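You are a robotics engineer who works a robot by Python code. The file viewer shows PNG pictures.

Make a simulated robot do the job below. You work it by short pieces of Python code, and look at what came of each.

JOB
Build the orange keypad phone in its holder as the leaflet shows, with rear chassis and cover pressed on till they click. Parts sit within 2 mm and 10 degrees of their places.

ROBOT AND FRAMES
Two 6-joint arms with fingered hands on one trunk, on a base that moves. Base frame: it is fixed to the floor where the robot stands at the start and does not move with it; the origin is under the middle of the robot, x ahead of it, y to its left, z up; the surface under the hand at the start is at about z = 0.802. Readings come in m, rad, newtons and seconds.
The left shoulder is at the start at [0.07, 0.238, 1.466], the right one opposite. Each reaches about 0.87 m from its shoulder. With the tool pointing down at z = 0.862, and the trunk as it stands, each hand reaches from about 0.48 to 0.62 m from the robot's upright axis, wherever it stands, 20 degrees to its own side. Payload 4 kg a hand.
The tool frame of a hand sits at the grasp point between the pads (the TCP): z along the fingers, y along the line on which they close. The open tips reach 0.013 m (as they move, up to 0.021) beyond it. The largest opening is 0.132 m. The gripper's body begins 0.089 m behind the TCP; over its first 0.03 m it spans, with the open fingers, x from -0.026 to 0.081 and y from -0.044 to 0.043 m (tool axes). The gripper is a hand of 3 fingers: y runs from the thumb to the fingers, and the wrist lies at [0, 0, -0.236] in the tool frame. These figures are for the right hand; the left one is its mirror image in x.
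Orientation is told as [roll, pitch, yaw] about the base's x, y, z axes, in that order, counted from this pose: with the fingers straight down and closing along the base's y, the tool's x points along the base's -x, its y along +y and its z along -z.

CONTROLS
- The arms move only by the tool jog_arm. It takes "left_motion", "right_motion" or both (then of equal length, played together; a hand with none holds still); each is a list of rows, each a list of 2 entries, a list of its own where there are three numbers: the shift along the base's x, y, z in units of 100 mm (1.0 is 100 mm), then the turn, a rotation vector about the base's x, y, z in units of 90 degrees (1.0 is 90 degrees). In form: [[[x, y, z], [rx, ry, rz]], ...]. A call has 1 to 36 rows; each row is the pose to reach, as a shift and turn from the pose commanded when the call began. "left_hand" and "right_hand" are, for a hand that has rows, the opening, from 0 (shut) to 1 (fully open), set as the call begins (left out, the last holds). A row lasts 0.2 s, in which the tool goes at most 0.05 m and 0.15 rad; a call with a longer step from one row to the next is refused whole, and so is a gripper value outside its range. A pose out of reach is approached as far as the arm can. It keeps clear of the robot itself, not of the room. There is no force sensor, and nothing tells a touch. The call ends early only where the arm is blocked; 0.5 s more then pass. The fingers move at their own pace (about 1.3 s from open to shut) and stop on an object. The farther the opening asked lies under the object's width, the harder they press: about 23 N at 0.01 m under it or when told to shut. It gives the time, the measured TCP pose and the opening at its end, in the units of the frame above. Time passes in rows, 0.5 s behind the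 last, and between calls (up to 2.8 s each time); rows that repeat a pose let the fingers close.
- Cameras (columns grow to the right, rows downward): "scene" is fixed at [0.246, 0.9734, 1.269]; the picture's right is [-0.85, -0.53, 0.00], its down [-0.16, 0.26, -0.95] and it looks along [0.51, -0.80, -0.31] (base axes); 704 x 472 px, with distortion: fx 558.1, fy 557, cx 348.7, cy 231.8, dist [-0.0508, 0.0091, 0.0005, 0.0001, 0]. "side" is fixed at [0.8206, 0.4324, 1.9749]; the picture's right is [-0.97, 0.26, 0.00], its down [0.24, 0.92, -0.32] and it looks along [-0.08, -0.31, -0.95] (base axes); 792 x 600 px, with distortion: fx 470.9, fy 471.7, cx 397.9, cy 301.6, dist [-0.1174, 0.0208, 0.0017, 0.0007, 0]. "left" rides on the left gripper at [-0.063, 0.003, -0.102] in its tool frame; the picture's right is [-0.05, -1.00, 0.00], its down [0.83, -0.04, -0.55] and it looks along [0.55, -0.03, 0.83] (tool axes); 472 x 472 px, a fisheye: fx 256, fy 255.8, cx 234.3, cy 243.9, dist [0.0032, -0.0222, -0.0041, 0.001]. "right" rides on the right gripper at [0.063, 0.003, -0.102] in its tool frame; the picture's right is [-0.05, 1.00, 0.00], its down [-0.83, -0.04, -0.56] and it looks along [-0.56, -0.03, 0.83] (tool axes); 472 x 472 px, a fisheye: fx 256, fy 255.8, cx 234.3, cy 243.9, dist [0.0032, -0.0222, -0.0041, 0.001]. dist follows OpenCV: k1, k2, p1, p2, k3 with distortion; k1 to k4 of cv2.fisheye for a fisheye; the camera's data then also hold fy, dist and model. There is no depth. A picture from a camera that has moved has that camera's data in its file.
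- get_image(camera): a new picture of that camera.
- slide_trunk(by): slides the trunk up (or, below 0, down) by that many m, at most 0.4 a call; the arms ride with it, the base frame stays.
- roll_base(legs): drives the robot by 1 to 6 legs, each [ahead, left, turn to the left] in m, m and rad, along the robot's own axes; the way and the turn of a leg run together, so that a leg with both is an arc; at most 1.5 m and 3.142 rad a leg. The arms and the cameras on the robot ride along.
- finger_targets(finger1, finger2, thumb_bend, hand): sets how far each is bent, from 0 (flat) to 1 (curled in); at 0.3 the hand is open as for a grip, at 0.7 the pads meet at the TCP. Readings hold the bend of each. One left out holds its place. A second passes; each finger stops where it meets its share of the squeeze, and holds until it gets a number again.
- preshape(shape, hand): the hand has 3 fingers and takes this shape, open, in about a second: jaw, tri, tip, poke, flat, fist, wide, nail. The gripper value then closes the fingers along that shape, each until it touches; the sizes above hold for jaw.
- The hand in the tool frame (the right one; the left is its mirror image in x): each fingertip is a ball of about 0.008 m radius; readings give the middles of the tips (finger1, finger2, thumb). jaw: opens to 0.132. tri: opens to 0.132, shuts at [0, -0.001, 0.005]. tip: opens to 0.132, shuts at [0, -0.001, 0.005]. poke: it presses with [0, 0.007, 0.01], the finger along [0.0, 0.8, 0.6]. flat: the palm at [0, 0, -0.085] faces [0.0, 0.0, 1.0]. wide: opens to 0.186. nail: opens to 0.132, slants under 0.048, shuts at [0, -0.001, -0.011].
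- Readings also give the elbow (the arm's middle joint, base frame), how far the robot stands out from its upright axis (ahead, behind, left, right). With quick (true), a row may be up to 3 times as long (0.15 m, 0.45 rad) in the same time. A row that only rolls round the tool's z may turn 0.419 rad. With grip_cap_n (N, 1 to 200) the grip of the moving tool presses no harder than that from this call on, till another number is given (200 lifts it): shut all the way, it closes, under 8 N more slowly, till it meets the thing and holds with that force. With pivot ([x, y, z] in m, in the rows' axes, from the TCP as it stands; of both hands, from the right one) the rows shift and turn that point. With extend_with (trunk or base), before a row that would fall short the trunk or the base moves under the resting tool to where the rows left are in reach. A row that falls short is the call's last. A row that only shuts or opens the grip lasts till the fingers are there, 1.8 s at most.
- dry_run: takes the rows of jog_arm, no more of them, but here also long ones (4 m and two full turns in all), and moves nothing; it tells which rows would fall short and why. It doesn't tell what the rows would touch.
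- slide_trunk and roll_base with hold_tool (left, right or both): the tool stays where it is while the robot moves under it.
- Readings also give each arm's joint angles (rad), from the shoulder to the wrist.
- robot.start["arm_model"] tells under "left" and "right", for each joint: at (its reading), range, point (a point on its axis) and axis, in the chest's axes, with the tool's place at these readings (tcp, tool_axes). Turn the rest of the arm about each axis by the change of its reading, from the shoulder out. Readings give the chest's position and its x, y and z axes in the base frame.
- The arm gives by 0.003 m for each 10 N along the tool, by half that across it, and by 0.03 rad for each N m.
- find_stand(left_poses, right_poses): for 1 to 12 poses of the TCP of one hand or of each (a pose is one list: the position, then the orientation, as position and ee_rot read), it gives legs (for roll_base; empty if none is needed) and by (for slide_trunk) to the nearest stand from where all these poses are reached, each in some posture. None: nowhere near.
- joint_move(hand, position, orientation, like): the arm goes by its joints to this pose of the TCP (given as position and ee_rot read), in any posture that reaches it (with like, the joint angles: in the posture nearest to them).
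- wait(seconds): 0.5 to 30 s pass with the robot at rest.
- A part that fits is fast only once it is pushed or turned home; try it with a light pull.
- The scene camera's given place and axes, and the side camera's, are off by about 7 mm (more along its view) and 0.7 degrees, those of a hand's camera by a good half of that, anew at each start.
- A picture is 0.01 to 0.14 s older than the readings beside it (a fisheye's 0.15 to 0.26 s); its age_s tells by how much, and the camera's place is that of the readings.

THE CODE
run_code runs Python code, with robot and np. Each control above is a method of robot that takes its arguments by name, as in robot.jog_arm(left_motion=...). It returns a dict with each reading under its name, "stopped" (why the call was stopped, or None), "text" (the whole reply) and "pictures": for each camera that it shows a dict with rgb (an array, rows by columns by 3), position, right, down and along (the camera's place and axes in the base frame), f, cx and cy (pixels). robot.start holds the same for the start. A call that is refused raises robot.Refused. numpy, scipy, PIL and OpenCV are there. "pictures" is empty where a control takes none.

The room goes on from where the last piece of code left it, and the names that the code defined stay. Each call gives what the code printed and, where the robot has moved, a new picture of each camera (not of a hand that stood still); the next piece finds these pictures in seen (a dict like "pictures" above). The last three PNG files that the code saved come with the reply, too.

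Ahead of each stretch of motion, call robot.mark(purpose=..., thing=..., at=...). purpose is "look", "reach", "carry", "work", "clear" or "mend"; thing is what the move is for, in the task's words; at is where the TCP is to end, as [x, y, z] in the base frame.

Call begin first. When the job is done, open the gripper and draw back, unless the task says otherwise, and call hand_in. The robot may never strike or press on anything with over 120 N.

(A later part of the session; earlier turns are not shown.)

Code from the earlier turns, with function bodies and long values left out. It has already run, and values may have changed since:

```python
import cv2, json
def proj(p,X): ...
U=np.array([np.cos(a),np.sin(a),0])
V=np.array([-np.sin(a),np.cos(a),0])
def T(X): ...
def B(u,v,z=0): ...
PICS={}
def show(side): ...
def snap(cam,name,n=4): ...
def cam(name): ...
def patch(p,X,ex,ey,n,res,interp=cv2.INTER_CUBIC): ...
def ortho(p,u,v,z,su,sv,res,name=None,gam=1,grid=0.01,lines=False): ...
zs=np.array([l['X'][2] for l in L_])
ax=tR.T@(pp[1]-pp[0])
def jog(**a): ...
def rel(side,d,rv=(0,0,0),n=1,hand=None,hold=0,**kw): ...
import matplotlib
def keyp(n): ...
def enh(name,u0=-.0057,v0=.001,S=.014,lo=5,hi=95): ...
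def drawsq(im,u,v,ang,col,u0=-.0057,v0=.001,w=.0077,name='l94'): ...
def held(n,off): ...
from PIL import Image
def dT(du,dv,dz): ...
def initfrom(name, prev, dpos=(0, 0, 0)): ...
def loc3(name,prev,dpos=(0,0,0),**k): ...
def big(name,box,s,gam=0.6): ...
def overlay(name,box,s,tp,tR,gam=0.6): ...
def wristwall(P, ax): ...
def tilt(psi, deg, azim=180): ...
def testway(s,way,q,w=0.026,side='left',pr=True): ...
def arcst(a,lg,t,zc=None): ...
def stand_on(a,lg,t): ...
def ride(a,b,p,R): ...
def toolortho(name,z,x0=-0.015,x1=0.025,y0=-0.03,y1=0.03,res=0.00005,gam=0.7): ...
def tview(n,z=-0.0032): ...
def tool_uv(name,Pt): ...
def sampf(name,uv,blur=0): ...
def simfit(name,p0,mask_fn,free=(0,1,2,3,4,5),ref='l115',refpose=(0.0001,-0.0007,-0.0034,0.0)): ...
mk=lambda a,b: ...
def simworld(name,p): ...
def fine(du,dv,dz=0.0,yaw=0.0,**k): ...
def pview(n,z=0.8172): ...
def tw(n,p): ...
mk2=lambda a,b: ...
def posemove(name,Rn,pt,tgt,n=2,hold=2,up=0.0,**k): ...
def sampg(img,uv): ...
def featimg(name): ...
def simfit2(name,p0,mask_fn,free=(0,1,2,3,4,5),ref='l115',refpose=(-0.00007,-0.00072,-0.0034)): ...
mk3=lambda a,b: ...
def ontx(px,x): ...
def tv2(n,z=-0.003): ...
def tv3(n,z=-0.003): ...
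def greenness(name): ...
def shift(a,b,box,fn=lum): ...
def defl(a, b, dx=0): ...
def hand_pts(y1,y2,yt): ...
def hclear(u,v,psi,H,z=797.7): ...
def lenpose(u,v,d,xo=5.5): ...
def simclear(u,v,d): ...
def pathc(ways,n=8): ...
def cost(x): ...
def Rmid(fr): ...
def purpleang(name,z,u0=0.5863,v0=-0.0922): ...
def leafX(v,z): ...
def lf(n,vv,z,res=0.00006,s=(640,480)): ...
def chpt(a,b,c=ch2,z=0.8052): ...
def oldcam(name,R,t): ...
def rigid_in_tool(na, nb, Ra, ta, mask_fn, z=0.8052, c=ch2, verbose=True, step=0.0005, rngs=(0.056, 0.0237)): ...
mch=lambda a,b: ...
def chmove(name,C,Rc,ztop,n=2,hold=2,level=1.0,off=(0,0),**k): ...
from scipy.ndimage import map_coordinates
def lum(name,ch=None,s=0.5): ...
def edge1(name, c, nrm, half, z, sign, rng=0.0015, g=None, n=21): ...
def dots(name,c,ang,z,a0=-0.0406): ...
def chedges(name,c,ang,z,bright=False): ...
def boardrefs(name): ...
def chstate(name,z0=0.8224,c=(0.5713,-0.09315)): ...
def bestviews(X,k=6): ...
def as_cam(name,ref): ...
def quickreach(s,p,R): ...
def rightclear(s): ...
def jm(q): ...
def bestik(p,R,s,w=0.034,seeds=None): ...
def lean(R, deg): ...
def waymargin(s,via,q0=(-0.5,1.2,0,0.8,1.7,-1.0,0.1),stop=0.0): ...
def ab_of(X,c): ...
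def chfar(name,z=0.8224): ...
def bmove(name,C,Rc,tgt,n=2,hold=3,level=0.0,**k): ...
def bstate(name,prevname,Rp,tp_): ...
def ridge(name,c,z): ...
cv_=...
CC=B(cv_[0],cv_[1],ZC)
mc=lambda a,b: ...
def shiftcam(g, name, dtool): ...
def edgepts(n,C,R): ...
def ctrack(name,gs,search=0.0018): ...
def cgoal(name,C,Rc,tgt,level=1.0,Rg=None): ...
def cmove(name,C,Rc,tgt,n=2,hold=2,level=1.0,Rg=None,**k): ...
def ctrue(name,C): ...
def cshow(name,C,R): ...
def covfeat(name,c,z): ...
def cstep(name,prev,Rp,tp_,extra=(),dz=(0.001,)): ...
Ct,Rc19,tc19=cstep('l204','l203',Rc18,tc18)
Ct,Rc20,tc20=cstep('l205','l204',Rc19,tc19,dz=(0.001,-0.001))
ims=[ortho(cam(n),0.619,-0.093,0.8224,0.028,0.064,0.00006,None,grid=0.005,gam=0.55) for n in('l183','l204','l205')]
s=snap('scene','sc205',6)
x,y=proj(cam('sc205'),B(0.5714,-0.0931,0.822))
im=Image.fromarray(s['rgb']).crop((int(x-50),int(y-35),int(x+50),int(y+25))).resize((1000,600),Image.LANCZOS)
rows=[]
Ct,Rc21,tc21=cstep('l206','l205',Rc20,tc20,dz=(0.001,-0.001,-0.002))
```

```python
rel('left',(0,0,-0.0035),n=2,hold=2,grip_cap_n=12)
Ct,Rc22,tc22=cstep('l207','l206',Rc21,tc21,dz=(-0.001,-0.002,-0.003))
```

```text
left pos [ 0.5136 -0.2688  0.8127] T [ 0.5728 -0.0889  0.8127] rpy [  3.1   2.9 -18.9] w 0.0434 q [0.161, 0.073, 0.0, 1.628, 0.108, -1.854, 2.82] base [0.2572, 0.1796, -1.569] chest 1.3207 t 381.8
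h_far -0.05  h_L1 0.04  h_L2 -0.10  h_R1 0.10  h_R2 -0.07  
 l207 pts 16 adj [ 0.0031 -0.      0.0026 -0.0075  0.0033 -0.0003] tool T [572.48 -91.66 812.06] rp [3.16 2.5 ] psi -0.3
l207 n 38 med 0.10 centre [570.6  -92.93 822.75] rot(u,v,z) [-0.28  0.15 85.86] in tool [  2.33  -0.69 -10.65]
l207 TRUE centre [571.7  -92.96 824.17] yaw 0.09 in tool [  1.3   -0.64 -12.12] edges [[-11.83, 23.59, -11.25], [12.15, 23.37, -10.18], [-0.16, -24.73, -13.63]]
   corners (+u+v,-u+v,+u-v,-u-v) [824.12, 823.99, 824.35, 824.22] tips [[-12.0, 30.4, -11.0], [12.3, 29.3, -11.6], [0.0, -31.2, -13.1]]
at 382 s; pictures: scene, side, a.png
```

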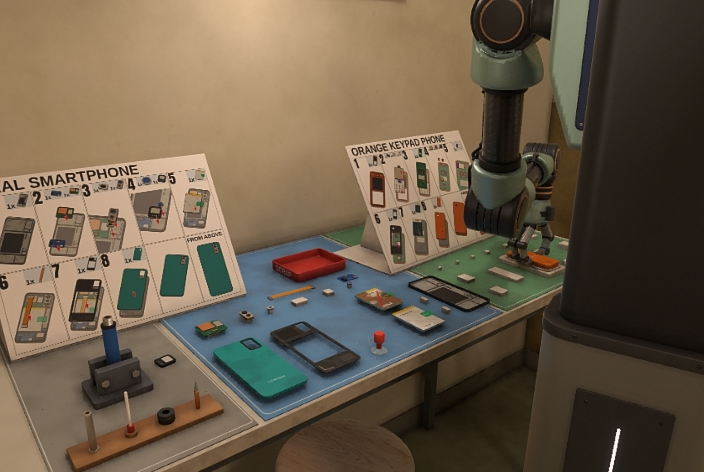

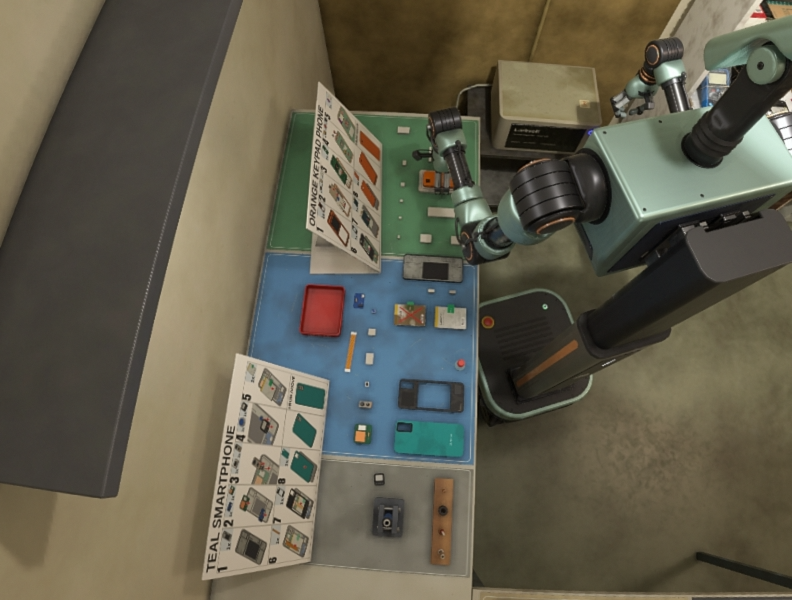

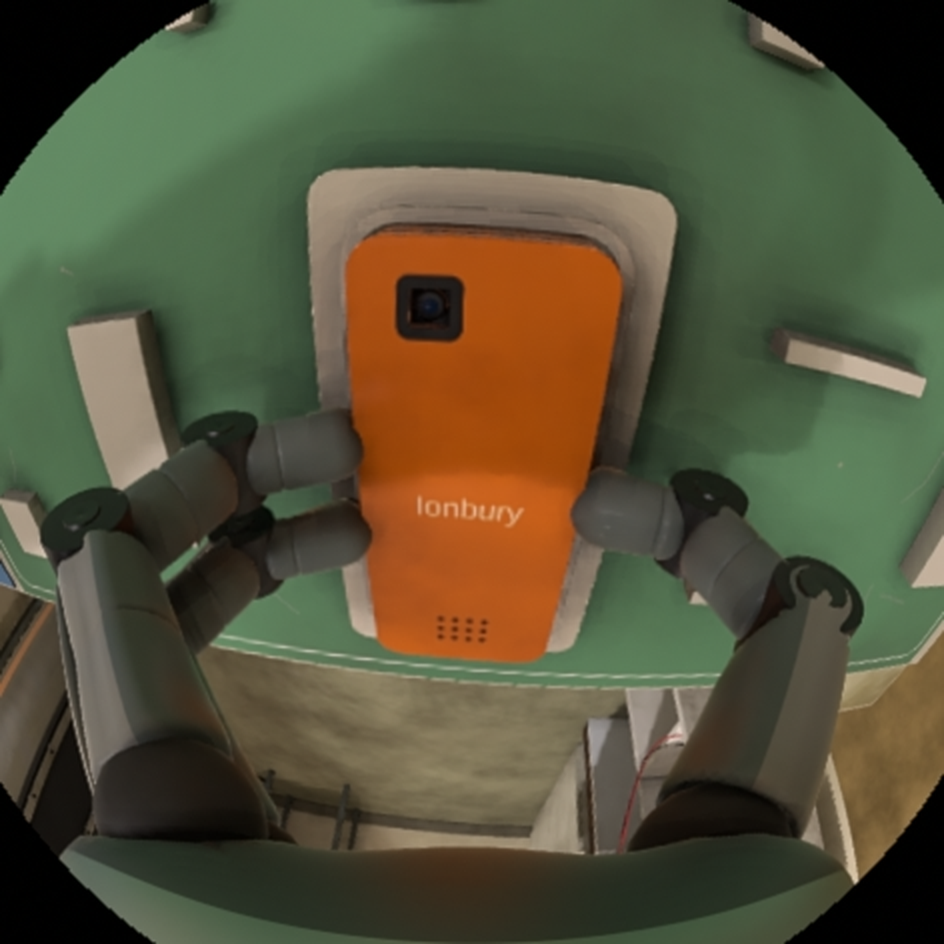

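```python
snap('scene','sc207',12)
rows=[[(np.array([0,0,dz])/0.1).tolist(),[0,0,0]] for dz in (0.003,0.0055,0.0075,0.0093,0.0093,0.0093)]
jog(left_motion=rows,grip_cap_n=4); show('left')
Ct,Rc23,tc23=cstep('l208','l207',Rc22,tc22,dz=(0.001,0.002,0.003))
snap('scene','sc208',12)
x,y=proj(cam('sc207'),B(0.5714,-0.0931,0.822))
ims=[np.array(Image.fromarray(PICS[n]['rgb']).crop((int(x-50),int(y-25),int(x+50),int(y+25))).resize((1000,500),Image.LANCZOS)) for n in('sc207','sc208')]
Image.fromarray((255*(np.vstack(ims)/255.)**0.7).astype(np.uint8)).save('b.png')
ims=[]
for n,Rr,tt in(('l207',Rc22,tc22),('l208',Rc23,tc23)):
    Cn=ctrue(n,Rr@CC+tt); c=T(Cn); ims.append(ortho(cam(n),c[0]+0.048,c[1],c[2],0.028,0.064,0.00006,None,grid=0.005,gam=0.55))
Image.fromarray(np.vstack(ims)).save('c.png')
```

```text
left pos [ 0.5126 -0.2685  0.8165] T [ 0.5718 -0.089   0.8165] rpy [  3.8   3.2 -18.9] w 0.0458 q [0.162, 0.073, 0.0, 1.641, 0.106, -1.878, 2.824] base [0.2572, 0.1795, -1.569] chest 1.32 t 383.1
h_far -0.05  h_L1 0.03  h_L2 -0.08  h_R1 0.16  h_R2 -0.04  
 l208 pts 16 adj [ 0.0034  0.0017  0.0018 -0.0081  0.0014 -0.0025] tool T [572.1  -90.58 815.48] rp [3.71 2.82] psi -0.24
l208 n 38 med 0.11 centre [570.36 -92.77 823.01] rot(u,v,z) [-0.4  -0.02 85.84] in tool [ 2.1  -1.71 -7.56]
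l208 TRUE centre [571.46 -92.81 824.47] yaw 0.07 in tool [ 1.07 -1.64 -9.08] edges [[-11.86, 22.57, -8.09], [12.11, 22.35, -6.82], [-0.12, -25.72, -10.81]]
   corners (+u+v,-u+v,+u-v,-u-v) [824.62, 824.11, 824.83, 824.33] tips [[-11.7, 29.1, -10.5], [12.4, 27.8, -11.7], [0.0, -31.9, -10.7]]
at 383 s; pictures: scene, left, side, a.png, b.png, c.png
```

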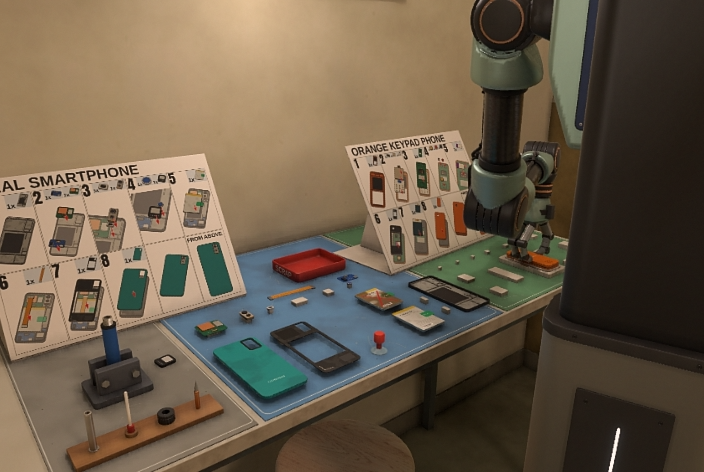

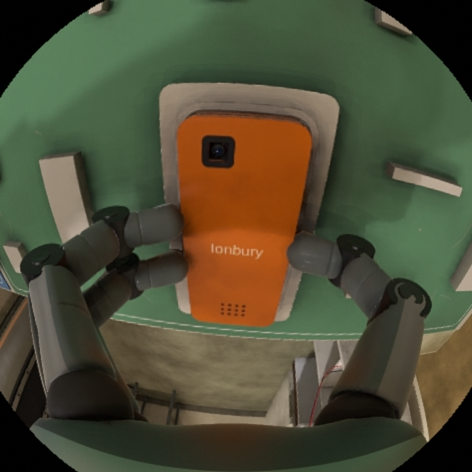

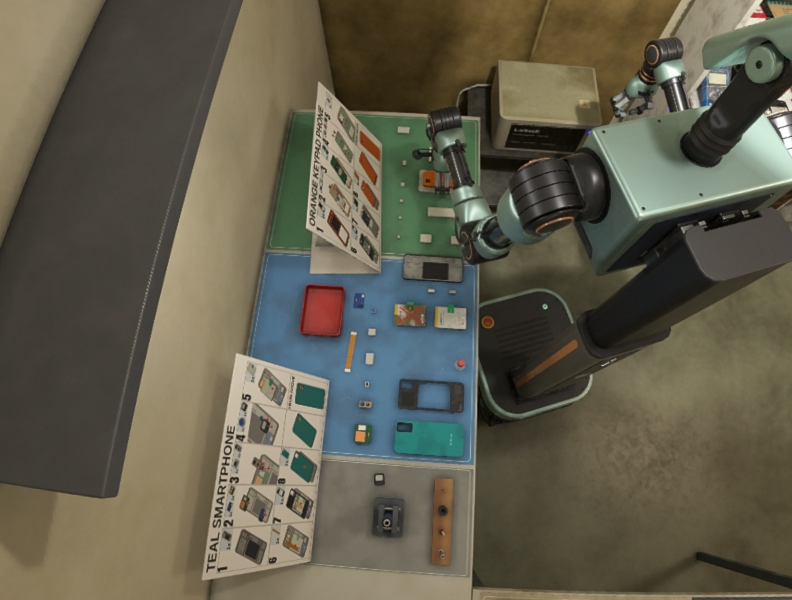

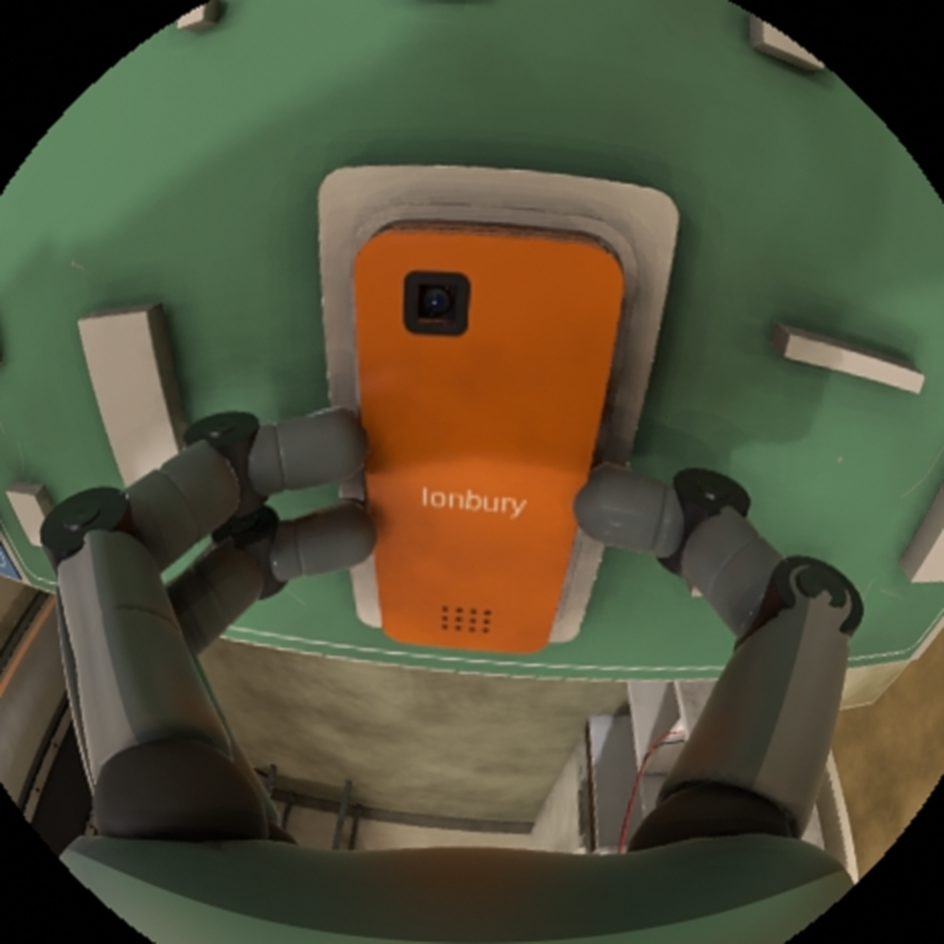

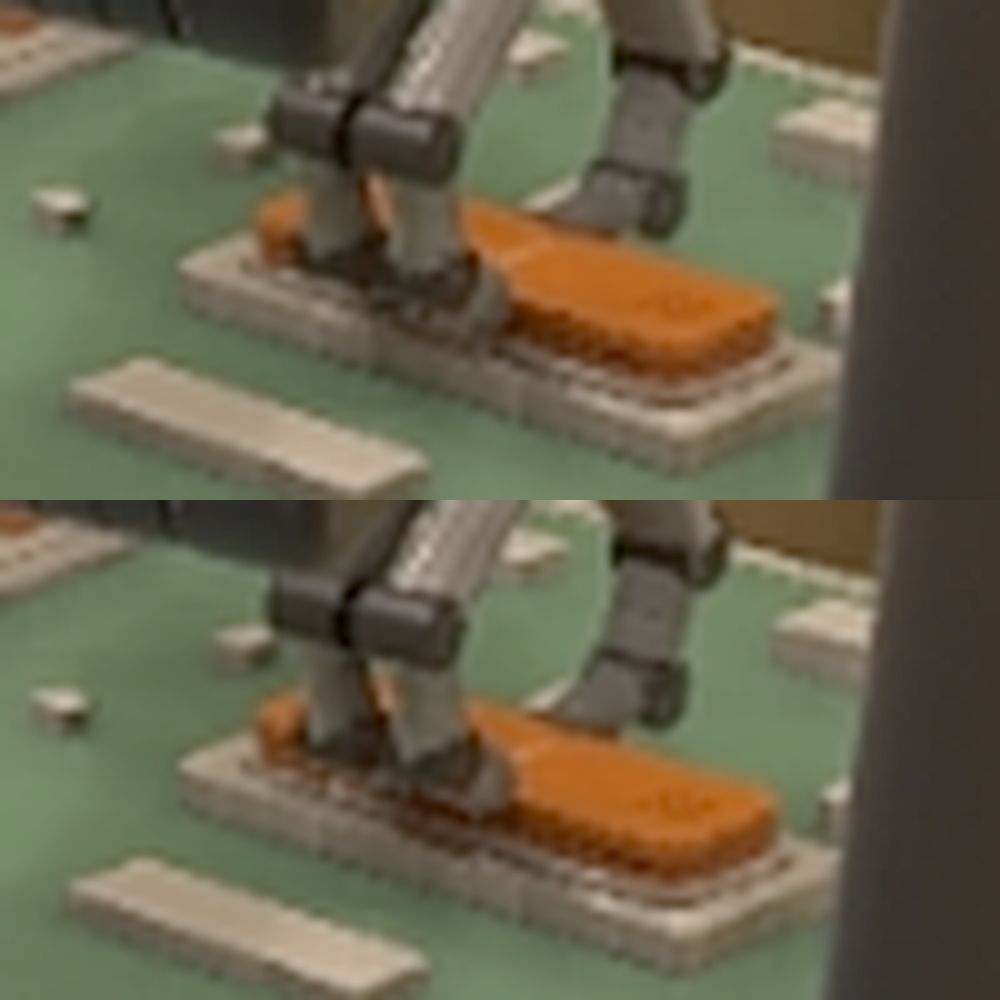

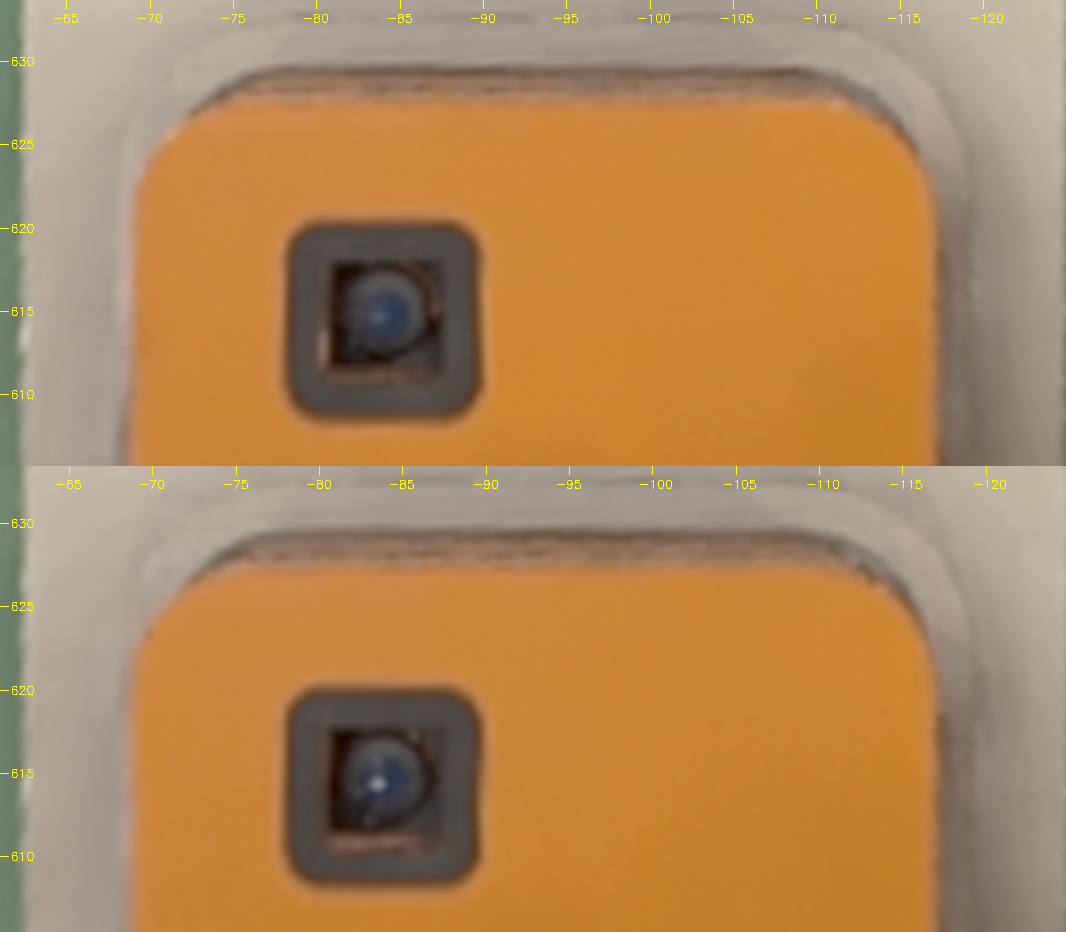

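```python
rel('left',(0,0,0.003),n=2,hold=2)
Ct,Rc24,tc24=cstep('l209','l208',Rc23,tc23,dz=(0.001,0.002,0.003))
snap('scene','sc209',12)
ims=[np.array(Image.fromarray(PICS[n]['rgb']).crop((int(x-50),int(y-25),int(x+50),int(y+25))).resize((1000,500),Image.LANCZOS)) for n in('sc207','sc209')]
Image.fromarray((255*(np.vstack(ims)/255.)**0.7).astype(np.uint8)).save('b.png')
ims=[]
for n,Rr,tt in(('l207',Rc22,tc22),('l208',Rc23,tc23),('l209',Rc24,tc24)):
    Cn=ctrue(n,Rr@CC+tt); c=T(Cn); ims.append(ortho(cam(n),c[0]+0.048,c[1],c[2],0.028,0.064,0.00006,None,grid=0.005,gam=0.55))
Image.fromarray(np.vstack(ims)).save('c.png')
```

```text
left pos [ 0.5131 -0.2685  0.8199] T [ 0.5723 -0.0888  0.8199] rpy [  3.9   3.2 -18.9] w 0.041 q [0.166, 0.073, 0.0, 1.646, 0.106, -1.887, 2.824] base [0.2572, 0.1796, -1.569] chest 1.3201 t 384.1
h_far -0.06  h_L1 0.04  h_L2 -0.16  h_R1 0.14  h_R2 -0.03  
 l209 pts 17 adj [ 0.0027 -0.0004  0.0012 -0.0047  0.0004 -0.0019] tool T [572.41 -91.   819.  ] rp [3.73 2.86] psi -0.22
l209 n 38 med 0.11 centre [570.31 -91.88 824.65] rot(u,v,z) [-3.86  3.47 85.87] in tool [ 2.38 -0.53 -5.58]
l209 TRUE centre [571.42 -91.94 826.14] yaw 0.15 in tool [ 1.35 -0.48 -7.13] edges [[-11.93, 23.54, -4.25], [12.04, 23.3, -3.04], [-0.05, -24.35, -10.74]]
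   corners (+u+v,-u+v,+u-v,-u-v) [824.24, 824.1, 828.19, 828.04] tips [[-12.2, 28.0, -10.6], [11.0, 28.0, -11.5], [0.0, -31.1, -11.0]]
at 384 s; pictures: scene, left, side, a.png, b.png, c.png
```

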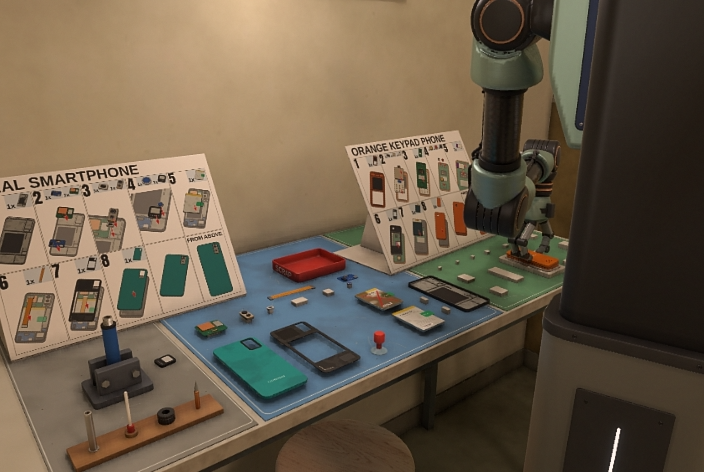

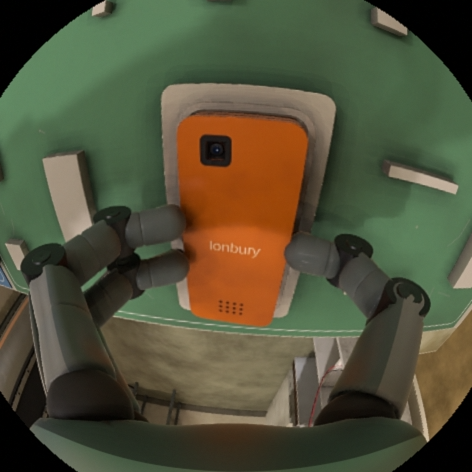

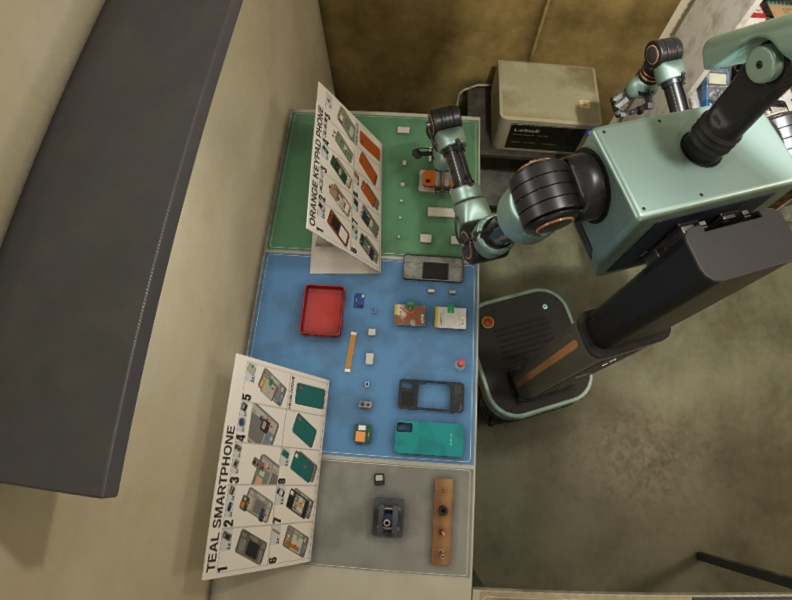

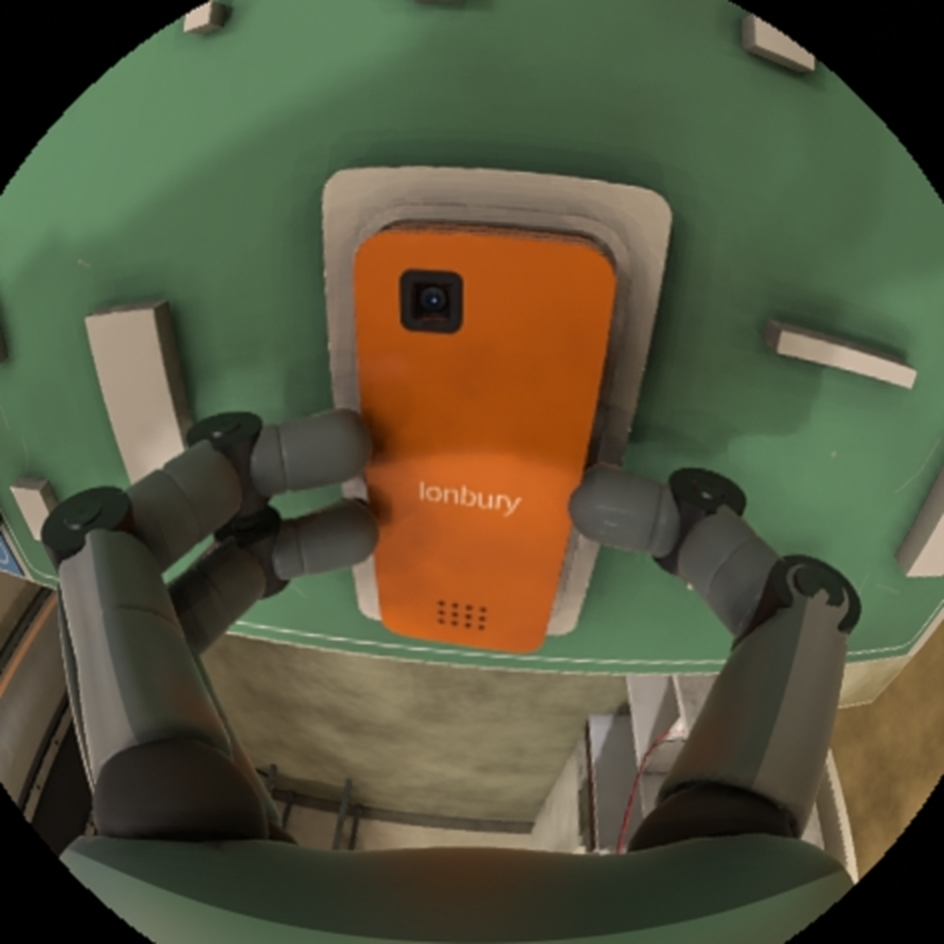

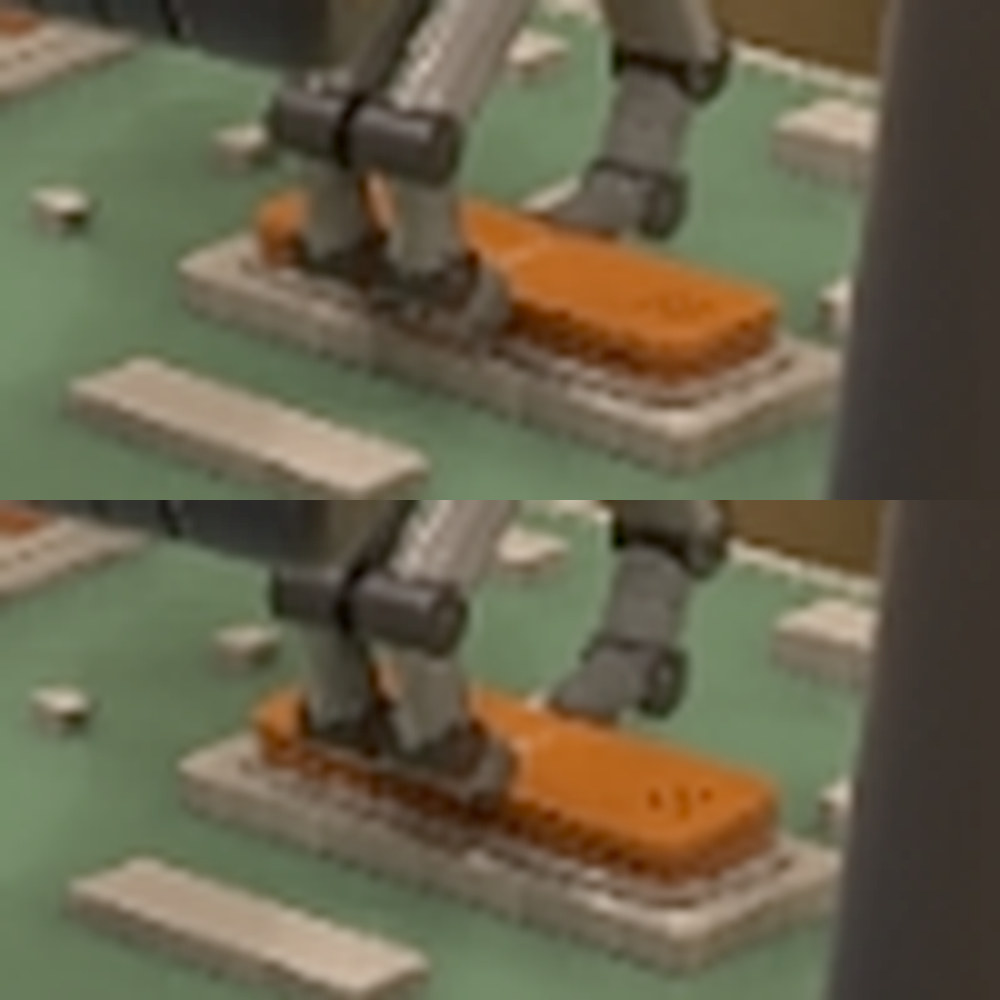

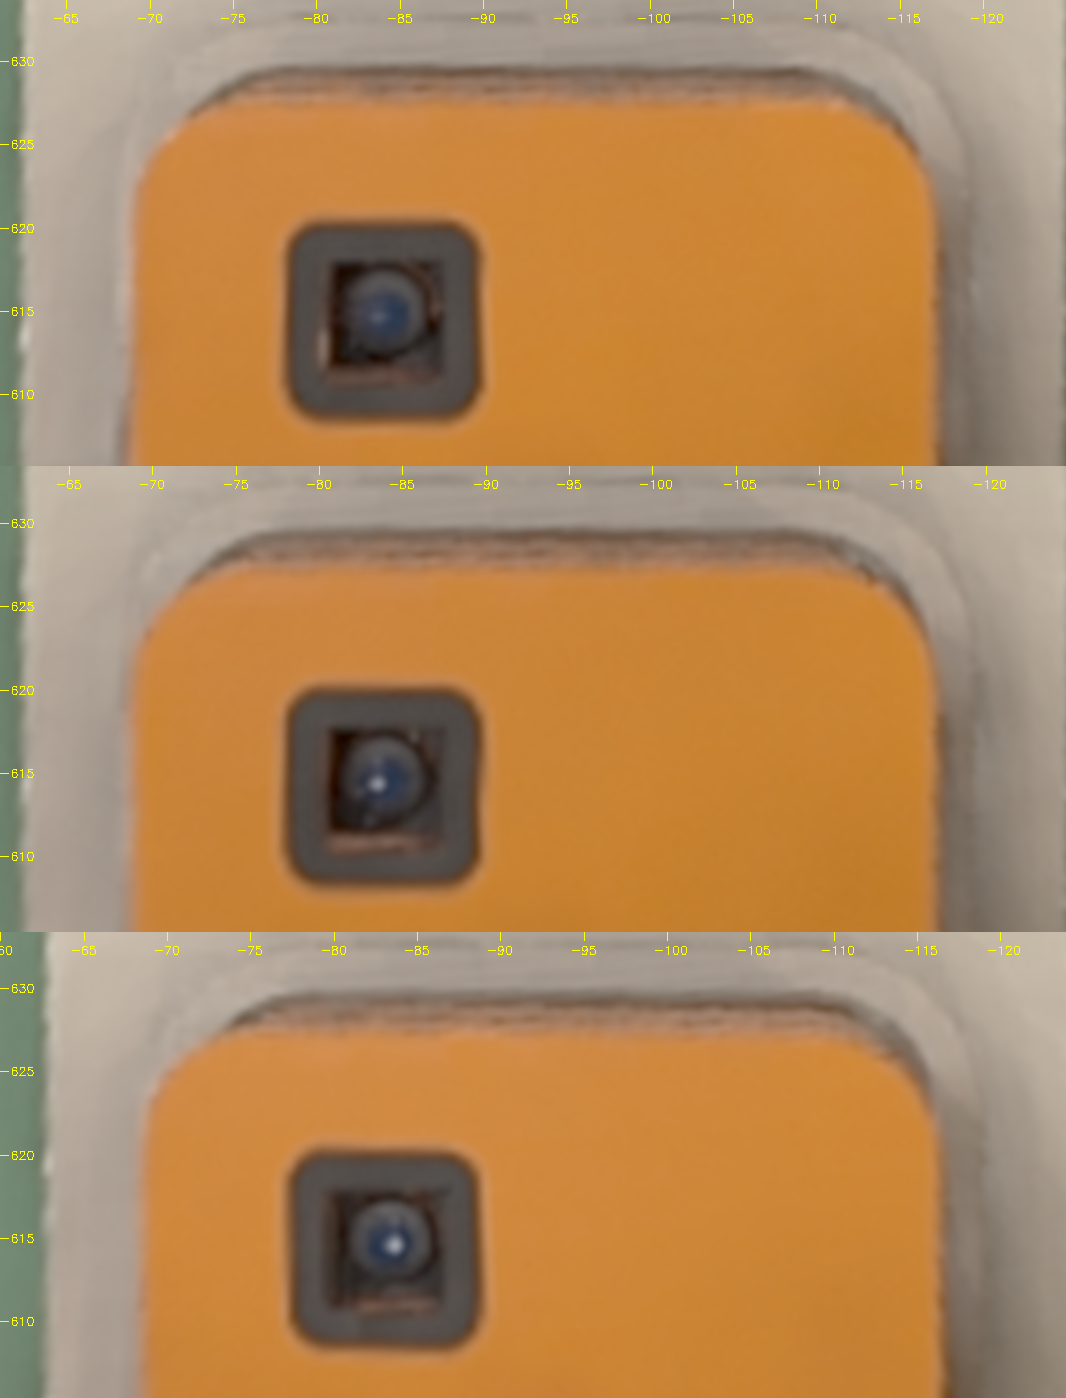

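```python
def cpatch(n,Rr,tt,a,b,dz,size,res):
    t=np.radians(cv_[2]); A=Rr@(np.cos(t)*U+np.sin(t)*V); Bv=Rr@np.cross([0,0,1.],np.cos(t)*U+np.sin(t)*V); N=np.cross(A,Bv)
    Cn=ctrue(n,Rr@CC+tt); o,_=patch(cam(n),Cn+A*a+Bv*b+N*dz,-Bv,-A,size,res,cv2.INTER_LANCZOS4)
    return (255*(np.clip(o,0,255)/255)**0.55).astype(np.uint8)
ims=[]
for n,Rr,tt in(('l205',Rc20,tc20),('l207',Rc22,tc22),('l208',Rc23,tc23),('l209',Rc24,tc24)):
    o=np.ascontiguousarray(cpatch(n,Rr,tt,0.0427,0.009,-0.002,(300,300),0.00005)); cv2.line(o,(150,0),(150,300),(0,255,0),1); cv2.line(o,(0,150),(300,150),(0,255,0),1); ims.append(o)
top=np.hstack(ims)
ims=[]
for n,Rr,tt in(('l205',Rc20,tc20),('l207',Rc22,tc22),('l208',Rc23,tc23),('l209',Rc24,tc24)):
    o=np.ascontiguousarray(cpatch(n,Rr,tt,0.056,0.0,-0.004,(1200,200),0.00005)); cv2.putText(o,n,(10,20),0,.6,(0,0,255),2); ims.append(o)
Image.fromarray(np.vstack([top]+ims)).save('a.png')
ims=[cv2.resize(PICS[n]['fl'][int(y-8):int(y+20),int(x-2):int(x+40)],None,fx=20,fy=20,interpolation=cv2.INTER_LANCZOS4) for n in('sc207','sc209')]
Image.fromarray((255*(np.clip(np.vstack(ims),0,255)/200.).clip(0,1)**0.7).astype(np.uint8)).save('b.png')
```

```text
at 384 s; pictures: a.png, b.png
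```

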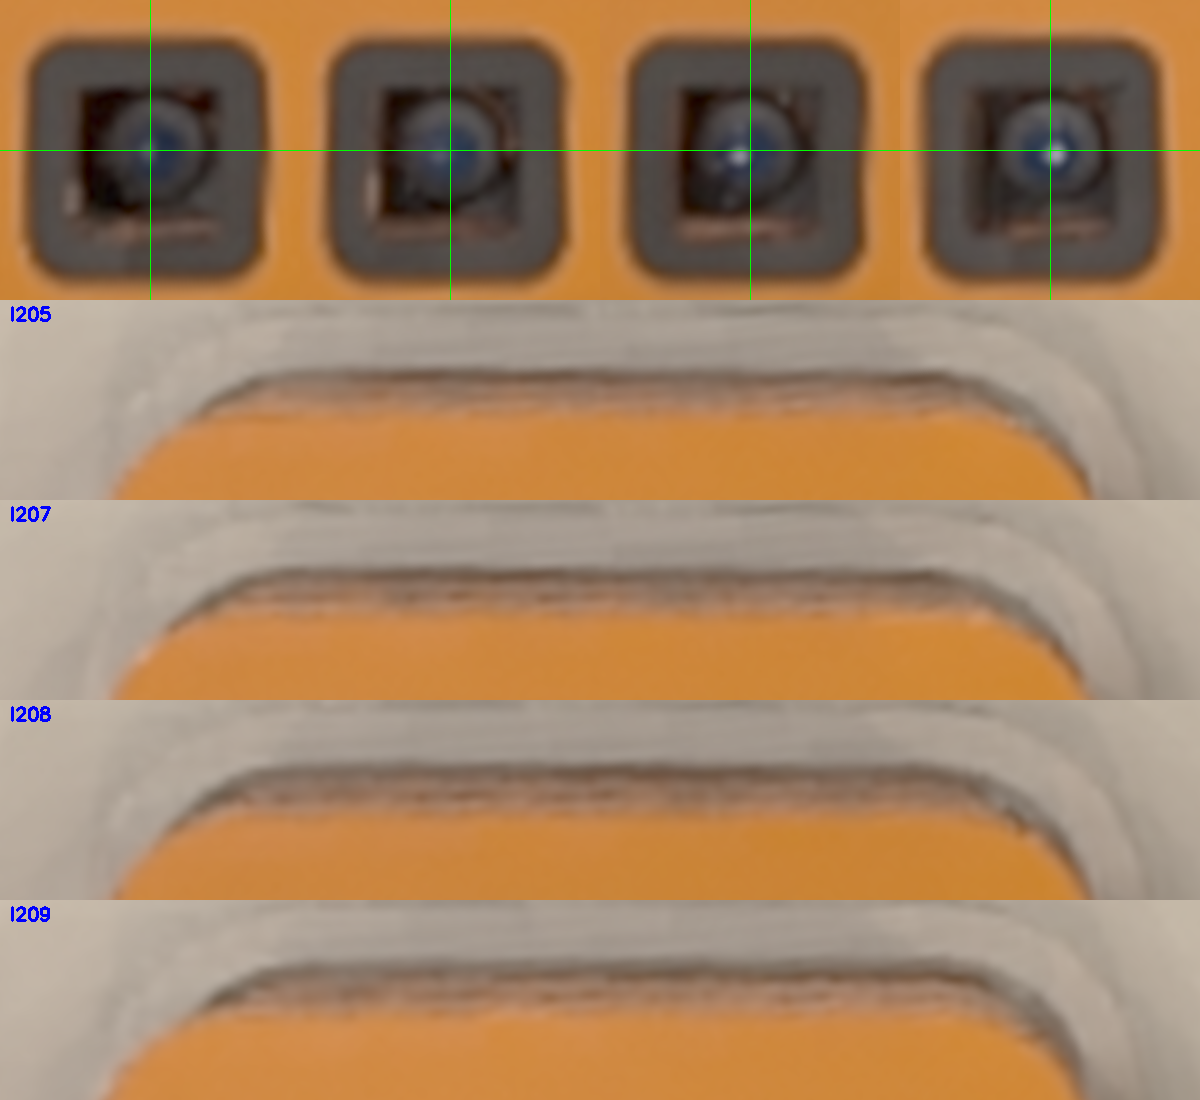

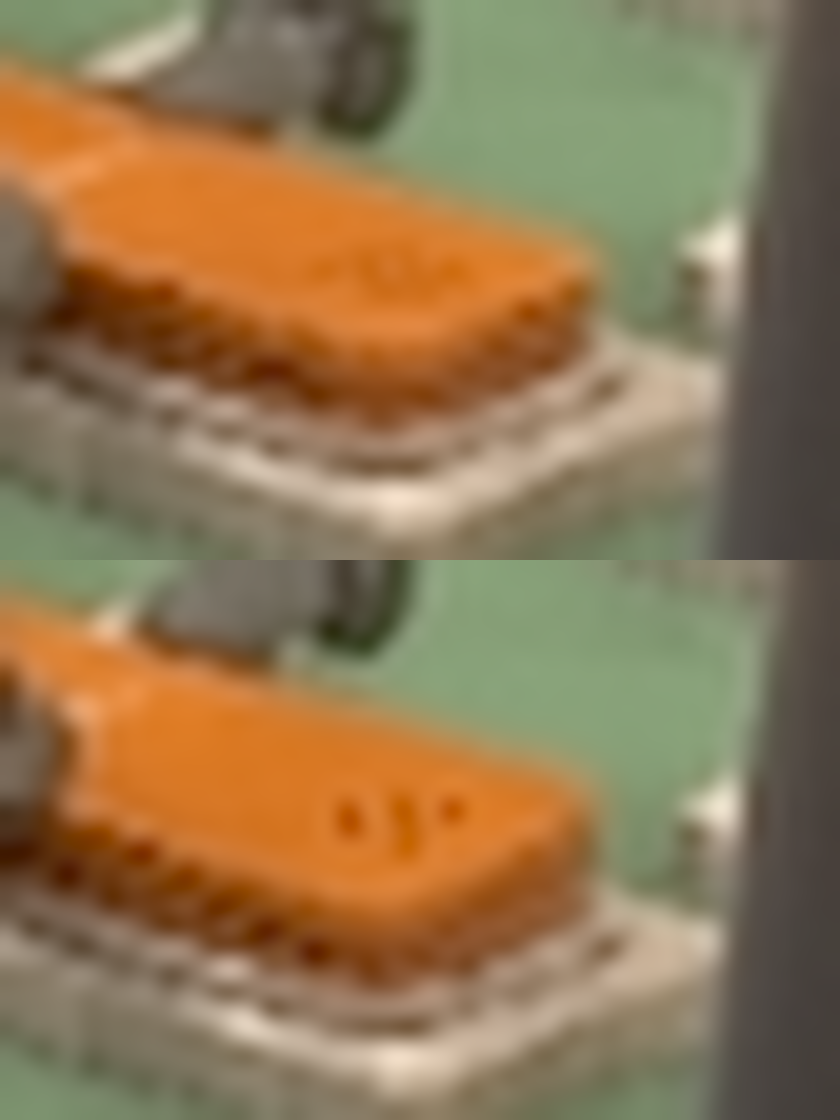

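```python
import matplotlib; matplotlib.use('Agg'); import matplotlib.pyplot as plt
fig,ax=plt.subplots(1,3,figsize=(13,6))
zs=np.linspace(0.806,0.834,57)
for a,(v0,v1) in zip(ax,((-0.086,-0.078),(-0.098,-0.088),(-0.110,-0.100))):
    for n in('sc205','sc207','sc208','sc209'):
        p=cam(n); pr=[]
        for z in zs:
            X=np.array([B(0.5152,v,z) for v in np.linspace(v0,v1,15)]); uv=proj(p,X); f=PICS[n]['fl']
            pr.append(map_coordinates(f[...,0]-f[...,2],[uv[:,1],uv[:,0]],order=3).mean())
        a.plot(pr,zs*1e3,label=n)
    a.set_title('v %.0f..%.0f'%(v0*1e3,v1*1e3)); a.grid(); a.legend()
fig.savefig('a.png',dpi=80)
```

```text
Traceback (most recent call last):
  File "code369", line 1, in <module>
    import matplotlib; matplotlib.use('Agg'); import matplotlib.pyplot as plt
    ^^^^^^^^^^^^^^^^^
ModuleNotFoundError: No module named 'matplotlib'
at 384 s; pictures: none, as the robot has not moved
```

```python
zs=np.linspace(0.806,0.834,57); im=np.full((620,1200,3),255,np.uint8); cols={'sc205':(0,160,0),'sc207':(0,0,255),'sc208':(0,200,200),'sc209':(255,0,0)}
for k,(v0,v1) in enumerate(((-0.086,-0.078),(-0.098,-0.088),(-0.110,-0.100))):
    for zz in range(806,835,2):
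        Y=int(600-(zz-806)*20); cv2.line(im,(k*400,Y),(k*400+390,Y),(220,220,220),1); cv2.putText(im,str(zz),(k*400,Y),0,.4,(0,0,0),1)
    for n in cols:
        p=cam(n); pr=[]
        for z in zs:
            X=np.array([B(0.5152,v,z) for v in np.linspace(v0,v1,15)]); uv=proj(p,X); f=PICS[n]['fl']
            pr.append(map_coordinates(f[...,0],[uv[:,1],uv[:,0]],order=3).mean())
        cv2.polylines(im,[np.c_[k*400+np.array(pr)*2.0,600-(zs*1e3-806)*20].astype(np.int32)],False,cols[n],2)
Image.fromarray(im).save('a.png')
ims=[]
for n in cols:
    o,_=patch(cam(n),B(0.5152,-0.093,0.819),-V,np.array([0,0,-1.]),(600,300),0.0001,cv2.INTER_LANCZOS4); ims.append((255*(np.clip(o,0,200)/200.)**0.8).astype(np.uint8))
Image.fromarray(np.vstack([np.hstack(ims[:2]),np.hstack(ims[2:])])).save('b.png')
```

```text
at 384 s; pictures: a.png, b.png
```

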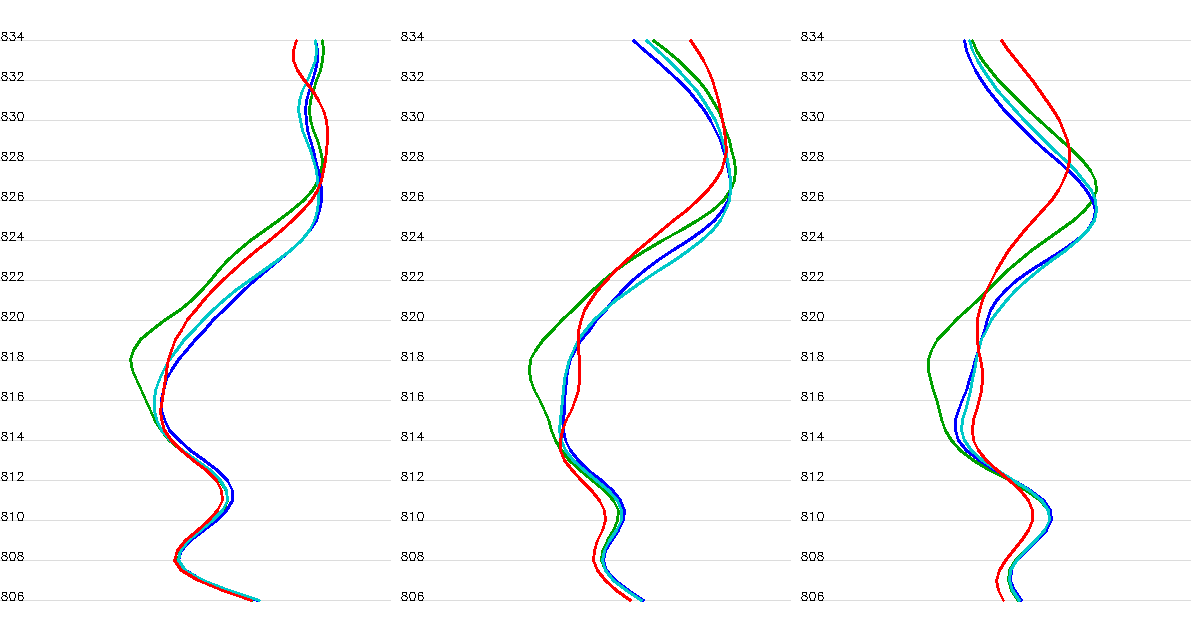

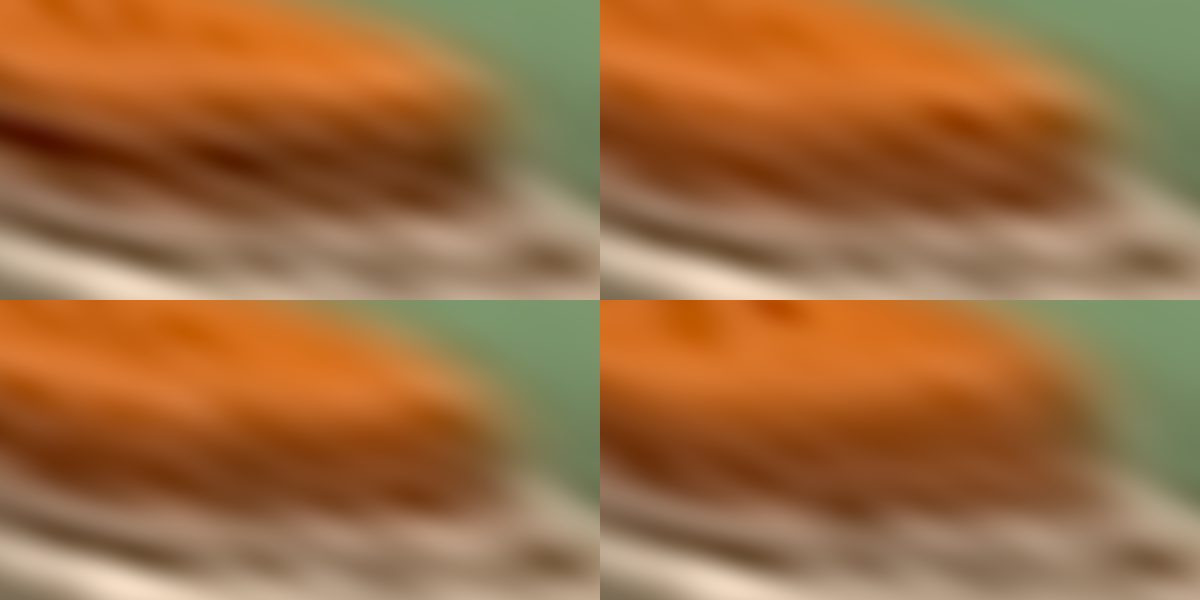

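```python
rows=[[(dT(0,-0.0004*f,-0.0038*f)/0.1).tolist(),(U*np.radians(0.8*f)/(np.pi/2)).tolist()] for f in (0.4,0.8,1,1,1)]
jog(left_motion=rows); show('left')
Ct,Rc25,tc25=cstep('l210','l208',Rc23,tc23,extra=[oldcam('l209',Rc24,tc24)],dz=(0.001,0.002))
```

```text
left pos [ 0.5142 -0.2685  0.8177] T [ 0.5733 -0.0885  0.8177] rpy [  4.8   3.  -18.7] w 0.0419 q [0.18, 0.068, 0.0, 1.62, 0.093, -1.892, 2.82] base [0.2572, 0.1796, -1.569] chest 1.3217 t 385.2
h_far -0.06  h_L1 0.08  h_L2 -0.20  h_R1 0.12  h_R2 -0.04  
 l210 pts 17 adj [ 0.0024  0.0006  0.002  -0.0055 -0.0002 -0.0021] tool T [572.38 -91.35 817.45] rp [4.69 2.74] psi -0.15
l210 n 38 med 0.10 centre [570.26 -92.44 823.53] rot(u,v,z) [-2.11  1.89 85.95] in tool [ 2.41 -0.61 -6.04]
l210 TRUE centre [571.36 -92.53 825.02] yaw 0.20 in tool [ 1.37 -0.56 -7.58] edges [[-11.89, 23.52, -5.16], [12.08, 23.28, -4.01], [-0.09, -24.51, -10.7]]
   corners (+u+v,-u+v,+u-v,-u-v) [823.98, 823.9, 826.14, 826.05] tips [[-12.1, 27.9, -11.8], [11.6, 28.3, -12.2], [0.1, -31.2, -11.8]]
at 385 s; pictures: scene, side, a.png
```

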